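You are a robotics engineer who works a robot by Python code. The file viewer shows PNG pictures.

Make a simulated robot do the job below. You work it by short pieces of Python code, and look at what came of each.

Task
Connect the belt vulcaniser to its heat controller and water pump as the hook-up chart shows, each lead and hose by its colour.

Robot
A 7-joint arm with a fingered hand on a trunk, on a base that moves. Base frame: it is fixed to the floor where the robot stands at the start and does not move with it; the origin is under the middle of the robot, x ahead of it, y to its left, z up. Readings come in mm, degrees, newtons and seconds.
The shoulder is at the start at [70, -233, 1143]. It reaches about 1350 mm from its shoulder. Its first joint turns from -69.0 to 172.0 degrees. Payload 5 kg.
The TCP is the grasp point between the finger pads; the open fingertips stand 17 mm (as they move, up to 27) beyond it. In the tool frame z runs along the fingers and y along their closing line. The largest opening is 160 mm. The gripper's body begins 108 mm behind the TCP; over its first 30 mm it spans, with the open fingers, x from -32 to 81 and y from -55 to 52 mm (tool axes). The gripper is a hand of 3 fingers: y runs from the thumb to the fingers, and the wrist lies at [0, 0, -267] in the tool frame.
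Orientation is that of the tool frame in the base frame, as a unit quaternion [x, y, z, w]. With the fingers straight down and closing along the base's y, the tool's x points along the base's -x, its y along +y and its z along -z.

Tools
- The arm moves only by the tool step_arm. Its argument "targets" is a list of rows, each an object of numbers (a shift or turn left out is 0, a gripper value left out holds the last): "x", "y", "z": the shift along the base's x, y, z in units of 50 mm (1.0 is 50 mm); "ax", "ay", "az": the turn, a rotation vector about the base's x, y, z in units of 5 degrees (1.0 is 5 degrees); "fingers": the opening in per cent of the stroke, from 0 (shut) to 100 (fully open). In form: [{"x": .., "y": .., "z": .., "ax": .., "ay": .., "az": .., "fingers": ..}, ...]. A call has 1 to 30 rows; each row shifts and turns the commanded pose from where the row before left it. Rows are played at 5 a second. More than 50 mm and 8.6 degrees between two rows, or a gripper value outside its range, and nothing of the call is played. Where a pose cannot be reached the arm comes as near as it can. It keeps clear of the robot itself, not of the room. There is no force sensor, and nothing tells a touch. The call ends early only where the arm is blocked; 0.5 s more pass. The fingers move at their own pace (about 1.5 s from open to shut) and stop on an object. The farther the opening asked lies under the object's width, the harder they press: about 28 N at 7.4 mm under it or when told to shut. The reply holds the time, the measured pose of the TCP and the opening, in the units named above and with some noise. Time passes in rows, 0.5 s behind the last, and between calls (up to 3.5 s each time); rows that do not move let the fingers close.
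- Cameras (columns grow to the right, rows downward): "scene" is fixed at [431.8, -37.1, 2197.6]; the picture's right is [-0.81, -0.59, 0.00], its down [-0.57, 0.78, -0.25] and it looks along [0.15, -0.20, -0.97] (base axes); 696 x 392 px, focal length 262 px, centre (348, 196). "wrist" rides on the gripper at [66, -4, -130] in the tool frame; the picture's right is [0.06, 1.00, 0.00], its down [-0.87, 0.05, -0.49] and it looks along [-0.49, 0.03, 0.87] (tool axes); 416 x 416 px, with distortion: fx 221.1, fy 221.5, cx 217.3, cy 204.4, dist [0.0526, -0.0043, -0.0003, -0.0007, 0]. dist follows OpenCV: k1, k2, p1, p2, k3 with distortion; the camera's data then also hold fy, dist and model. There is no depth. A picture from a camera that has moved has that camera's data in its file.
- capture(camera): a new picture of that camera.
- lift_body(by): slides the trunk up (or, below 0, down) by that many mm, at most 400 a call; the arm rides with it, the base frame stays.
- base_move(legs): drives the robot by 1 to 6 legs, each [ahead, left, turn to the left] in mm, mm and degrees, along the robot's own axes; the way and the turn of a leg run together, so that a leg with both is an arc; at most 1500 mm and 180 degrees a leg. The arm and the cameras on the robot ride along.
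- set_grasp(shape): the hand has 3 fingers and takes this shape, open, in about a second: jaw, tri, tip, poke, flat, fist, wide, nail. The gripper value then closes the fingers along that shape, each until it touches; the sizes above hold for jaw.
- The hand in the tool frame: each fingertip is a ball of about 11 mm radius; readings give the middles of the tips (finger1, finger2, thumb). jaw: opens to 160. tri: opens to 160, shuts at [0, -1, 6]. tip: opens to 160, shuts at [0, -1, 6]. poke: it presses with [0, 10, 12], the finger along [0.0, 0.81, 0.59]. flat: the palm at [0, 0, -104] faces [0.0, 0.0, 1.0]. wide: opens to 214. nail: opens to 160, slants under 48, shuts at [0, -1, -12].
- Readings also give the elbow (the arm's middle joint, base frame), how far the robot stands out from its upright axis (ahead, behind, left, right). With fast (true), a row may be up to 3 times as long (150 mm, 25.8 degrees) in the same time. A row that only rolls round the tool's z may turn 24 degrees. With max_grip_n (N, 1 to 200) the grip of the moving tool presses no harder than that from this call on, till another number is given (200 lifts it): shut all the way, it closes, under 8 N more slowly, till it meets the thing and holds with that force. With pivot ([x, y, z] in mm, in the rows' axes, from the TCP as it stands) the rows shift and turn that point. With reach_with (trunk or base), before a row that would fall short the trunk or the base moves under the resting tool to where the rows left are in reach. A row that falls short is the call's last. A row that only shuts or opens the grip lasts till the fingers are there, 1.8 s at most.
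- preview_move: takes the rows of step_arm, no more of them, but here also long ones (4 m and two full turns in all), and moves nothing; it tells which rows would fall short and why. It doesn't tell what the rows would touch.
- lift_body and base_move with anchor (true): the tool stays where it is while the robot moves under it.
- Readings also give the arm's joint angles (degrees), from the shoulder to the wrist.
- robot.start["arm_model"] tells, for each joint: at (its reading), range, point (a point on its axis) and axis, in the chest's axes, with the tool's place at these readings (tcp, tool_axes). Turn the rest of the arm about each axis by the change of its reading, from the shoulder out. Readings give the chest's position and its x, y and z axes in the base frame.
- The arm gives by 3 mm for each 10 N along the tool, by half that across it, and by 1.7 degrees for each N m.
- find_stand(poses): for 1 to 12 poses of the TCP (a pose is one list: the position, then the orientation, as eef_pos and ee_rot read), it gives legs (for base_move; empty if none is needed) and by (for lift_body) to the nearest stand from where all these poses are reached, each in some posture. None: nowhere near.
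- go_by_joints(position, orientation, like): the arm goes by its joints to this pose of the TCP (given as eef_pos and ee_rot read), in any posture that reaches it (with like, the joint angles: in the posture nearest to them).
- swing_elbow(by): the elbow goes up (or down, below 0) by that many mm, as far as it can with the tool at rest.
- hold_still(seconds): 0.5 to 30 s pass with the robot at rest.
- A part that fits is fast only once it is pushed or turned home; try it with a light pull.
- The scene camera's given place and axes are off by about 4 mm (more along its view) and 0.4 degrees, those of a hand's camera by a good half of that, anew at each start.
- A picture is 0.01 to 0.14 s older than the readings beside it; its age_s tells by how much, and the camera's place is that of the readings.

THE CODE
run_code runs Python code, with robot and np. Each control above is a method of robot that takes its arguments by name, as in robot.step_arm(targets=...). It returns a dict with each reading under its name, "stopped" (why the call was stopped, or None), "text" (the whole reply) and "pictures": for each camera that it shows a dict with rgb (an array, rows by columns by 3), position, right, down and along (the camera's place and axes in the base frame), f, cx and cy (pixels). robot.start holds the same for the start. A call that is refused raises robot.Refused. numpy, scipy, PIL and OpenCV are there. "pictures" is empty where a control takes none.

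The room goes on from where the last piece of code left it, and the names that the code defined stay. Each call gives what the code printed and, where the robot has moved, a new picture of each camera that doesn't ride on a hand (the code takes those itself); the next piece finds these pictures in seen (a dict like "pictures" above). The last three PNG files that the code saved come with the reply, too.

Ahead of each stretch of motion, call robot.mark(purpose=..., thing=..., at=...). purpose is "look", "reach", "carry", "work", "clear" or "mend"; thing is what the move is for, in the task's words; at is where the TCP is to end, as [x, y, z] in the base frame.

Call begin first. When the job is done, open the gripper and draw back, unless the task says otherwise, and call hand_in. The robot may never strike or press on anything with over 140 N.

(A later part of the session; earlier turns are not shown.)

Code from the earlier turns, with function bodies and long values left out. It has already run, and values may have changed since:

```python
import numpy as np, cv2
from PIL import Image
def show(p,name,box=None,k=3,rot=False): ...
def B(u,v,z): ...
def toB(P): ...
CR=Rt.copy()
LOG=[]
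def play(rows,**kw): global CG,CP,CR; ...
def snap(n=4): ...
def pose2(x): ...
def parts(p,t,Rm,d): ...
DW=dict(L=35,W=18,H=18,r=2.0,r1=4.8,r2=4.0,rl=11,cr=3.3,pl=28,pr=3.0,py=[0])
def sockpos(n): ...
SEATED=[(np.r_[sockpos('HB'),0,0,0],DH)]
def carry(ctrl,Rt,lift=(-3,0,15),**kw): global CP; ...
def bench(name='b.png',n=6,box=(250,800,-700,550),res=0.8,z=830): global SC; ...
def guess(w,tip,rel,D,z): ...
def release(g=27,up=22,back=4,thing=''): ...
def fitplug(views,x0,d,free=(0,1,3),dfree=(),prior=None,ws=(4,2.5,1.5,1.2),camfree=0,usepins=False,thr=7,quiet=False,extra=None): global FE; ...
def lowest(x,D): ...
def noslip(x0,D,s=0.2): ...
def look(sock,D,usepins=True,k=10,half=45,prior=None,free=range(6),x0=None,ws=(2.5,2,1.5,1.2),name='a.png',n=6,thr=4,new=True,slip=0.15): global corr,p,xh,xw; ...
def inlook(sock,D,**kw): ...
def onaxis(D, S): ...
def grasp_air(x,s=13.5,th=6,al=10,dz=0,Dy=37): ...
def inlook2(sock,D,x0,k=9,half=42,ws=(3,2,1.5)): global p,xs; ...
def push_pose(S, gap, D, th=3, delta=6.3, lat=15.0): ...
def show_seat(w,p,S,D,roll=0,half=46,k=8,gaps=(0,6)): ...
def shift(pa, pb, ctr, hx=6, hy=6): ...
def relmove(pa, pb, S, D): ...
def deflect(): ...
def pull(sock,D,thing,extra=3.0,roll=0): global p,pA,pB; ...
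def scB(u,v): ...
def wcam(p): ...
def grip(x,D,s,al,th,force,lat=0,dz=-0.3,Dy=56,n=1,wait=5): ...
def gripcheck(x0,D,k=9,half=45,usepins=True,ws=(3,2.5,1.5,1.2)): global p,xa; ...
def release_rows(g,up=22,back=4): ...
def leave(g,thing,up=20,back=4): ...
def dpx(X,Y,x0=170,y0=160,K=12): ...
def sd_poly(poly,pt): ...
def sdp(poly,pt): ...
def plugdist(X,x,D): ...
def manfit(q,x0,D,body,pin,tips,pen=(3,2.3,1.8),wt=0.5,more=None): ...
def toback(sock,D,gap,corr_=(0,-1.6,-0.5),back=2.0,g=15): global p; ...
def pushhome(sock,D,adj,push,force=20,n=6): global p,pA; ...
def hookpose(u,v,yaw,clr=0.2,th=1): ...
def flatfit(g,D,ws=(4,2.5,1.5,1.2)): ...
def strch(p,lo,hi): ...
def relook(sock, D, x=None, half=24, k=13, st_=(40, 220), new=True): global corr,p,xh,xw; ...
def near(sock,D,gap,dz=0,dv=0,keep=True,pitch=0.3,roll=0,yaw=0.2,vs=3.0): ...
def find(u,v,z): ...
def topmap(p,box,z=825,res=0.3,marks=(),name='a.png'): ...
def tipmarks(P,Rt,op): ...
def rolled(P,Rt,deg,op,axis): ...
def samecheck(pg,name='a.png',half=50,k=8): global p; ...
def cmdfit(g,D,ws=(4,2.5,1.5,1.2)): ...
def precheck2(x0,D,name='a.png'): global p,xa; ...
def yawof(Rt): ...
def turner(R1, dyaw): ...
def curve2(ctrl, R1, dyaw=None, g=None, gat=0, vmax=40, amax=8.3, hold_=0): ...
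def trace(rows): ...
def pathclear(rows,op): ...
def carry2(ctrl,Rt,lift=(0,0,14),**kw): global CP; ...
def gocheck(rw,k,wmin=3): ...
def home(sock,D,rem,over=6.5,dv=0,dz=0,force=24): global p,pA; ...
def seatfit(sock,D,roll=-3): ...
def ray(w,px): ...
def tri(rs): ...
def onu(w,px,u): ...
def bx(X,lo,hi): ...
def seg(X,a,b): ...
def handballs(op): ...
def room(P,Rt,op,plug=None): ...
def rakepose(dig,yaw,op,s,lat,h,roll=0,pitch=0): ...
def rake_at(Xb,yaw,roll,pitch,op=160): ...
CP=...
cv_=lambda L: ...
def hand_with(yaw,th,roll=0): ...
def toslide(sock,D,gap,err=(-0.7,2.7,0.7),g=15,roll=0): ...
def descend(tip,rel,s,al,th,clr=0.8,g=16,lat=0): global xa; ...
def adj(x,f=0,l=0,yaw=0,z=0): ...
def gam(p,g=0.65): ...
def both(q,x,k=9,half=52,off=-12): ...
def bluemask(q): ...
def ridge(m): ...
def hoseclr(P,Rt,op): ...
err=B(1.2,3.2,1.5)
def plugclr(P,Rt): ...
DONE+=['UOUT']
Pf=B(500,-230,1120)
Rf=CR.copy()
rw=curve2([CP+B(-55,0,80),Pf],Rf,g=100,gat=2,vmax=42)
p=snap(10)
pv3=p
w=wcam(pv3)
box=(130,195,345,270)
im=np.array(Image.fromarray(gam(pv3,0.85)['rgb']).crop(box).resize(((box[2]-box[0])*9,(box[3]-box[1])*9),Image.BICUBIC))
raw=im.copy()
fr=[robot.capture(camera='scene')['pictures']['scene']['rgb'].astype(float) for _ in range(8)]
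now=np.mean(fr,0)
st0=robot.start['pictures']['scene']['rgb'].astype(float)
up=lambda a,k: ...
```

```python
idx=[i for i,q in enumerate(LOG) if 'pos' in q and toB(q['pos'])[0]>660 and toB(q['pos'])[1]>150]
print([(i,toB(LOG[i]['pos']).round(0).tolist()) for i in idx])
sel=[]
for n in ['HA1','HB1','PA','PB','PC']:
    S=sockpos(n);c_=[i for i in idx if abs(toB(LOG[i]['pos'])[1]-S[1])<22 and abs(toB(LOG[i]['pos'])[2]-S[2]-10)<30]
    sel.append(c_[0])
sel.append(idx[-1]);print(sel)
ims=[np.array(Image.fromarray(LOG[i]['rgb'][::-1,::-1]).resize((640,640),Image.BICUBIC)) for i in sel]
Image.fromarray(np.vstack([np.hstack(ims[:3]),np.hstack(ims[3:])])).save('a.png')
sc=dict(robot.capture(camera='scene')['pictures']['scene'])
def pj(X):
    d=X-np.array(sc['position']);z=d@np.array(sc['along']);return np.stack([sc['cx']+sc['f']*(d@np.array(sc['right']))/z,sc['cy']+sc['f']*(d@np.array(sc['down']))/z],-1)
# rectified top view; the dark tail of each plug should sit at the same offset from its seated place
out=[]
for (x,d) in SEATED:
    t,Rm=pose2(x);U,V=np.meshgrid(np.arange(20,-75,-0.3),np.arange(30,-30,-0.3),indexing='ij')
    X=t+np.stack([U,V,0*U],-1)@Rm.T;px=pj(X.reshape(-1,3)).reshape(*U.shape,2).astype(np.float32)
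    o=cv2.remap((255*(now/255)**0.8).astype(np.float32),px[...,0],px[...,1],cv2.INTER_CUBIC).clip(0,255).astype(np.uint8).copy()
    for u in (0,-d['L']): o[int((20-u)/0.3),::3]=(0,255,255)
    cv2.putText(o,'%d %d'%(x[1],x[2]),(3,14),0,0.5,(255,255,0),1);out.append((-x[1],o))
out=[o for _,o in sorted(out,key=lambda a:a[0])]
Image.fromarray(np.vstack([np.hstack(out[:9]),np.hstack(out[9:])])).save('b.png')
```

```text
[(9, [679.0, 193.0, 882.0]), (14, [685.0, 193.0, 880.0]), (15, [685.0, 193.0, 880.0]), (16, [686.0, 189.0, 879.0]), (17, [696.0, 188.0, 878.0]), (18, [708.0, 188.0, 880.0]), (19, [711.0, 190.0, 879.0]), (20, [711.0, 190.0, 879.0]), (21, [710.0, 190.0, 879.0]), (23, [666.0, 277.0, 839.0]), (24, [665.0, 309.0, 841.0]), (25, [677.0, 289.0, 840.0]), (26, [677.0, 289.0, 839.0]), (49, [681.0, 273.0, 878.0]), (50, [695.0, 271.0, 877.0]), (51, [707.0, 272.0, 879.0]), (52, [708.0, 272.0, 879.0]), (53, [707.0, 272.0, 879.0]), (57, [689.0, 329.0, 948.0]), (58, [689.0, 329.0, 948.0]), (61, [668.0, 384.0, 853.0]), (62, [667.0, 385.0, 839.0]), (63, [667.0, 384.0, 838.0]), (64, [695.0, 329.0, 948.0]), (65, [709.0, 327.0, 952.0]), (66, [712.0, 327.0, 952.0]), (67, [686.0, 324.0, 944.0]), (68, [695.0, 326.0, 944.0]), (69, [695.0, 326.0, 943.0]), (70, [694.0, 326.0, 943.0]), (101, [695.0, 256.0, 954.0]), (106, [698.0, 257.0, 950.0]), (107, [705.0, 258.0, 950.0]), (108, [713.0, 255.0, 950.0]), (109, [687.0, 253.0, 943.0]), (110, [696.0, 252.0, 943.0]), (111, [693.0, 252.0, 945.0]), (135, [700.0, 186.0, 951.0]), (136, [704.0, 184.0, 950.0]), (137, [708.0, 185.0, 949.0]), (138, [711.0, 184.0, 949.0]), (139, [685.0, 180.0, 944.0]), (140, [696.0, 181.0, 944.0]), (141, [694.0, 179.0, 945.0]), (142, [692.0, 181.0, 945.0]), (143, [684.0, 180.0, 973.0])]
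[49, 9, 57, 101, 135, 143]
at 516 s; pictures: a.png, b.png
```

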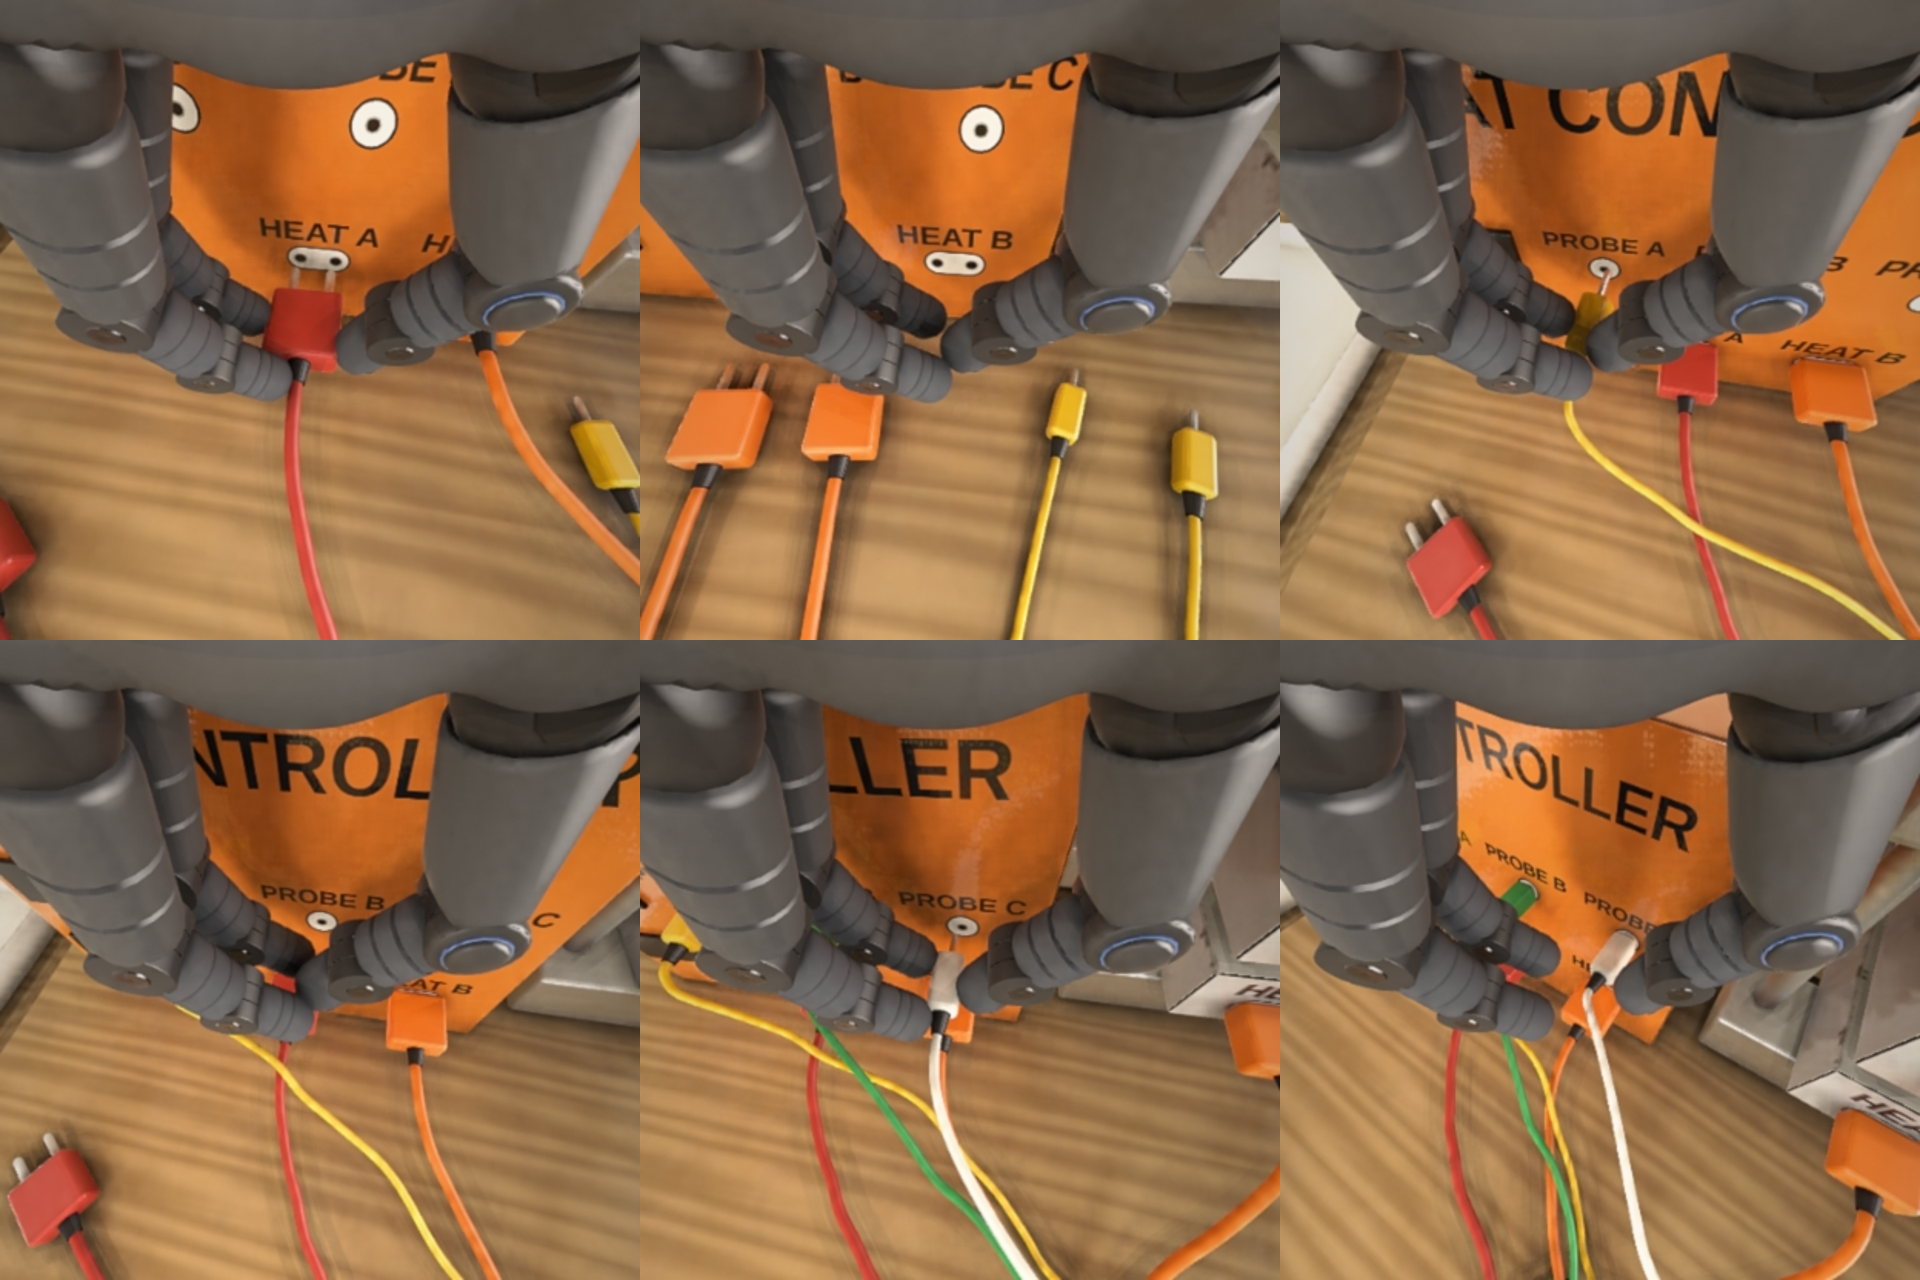

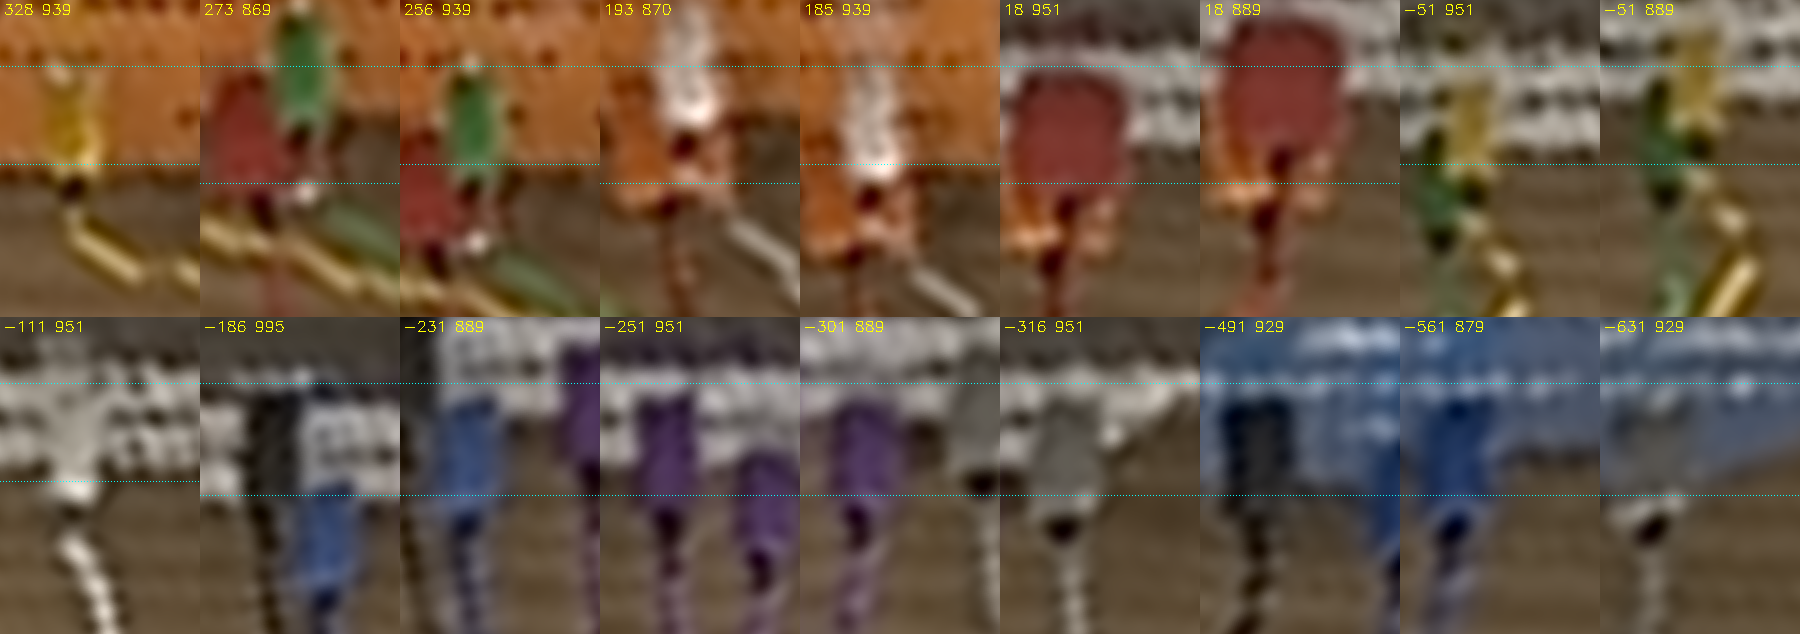

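Request:
hand_in()

```text
Handed in.
```

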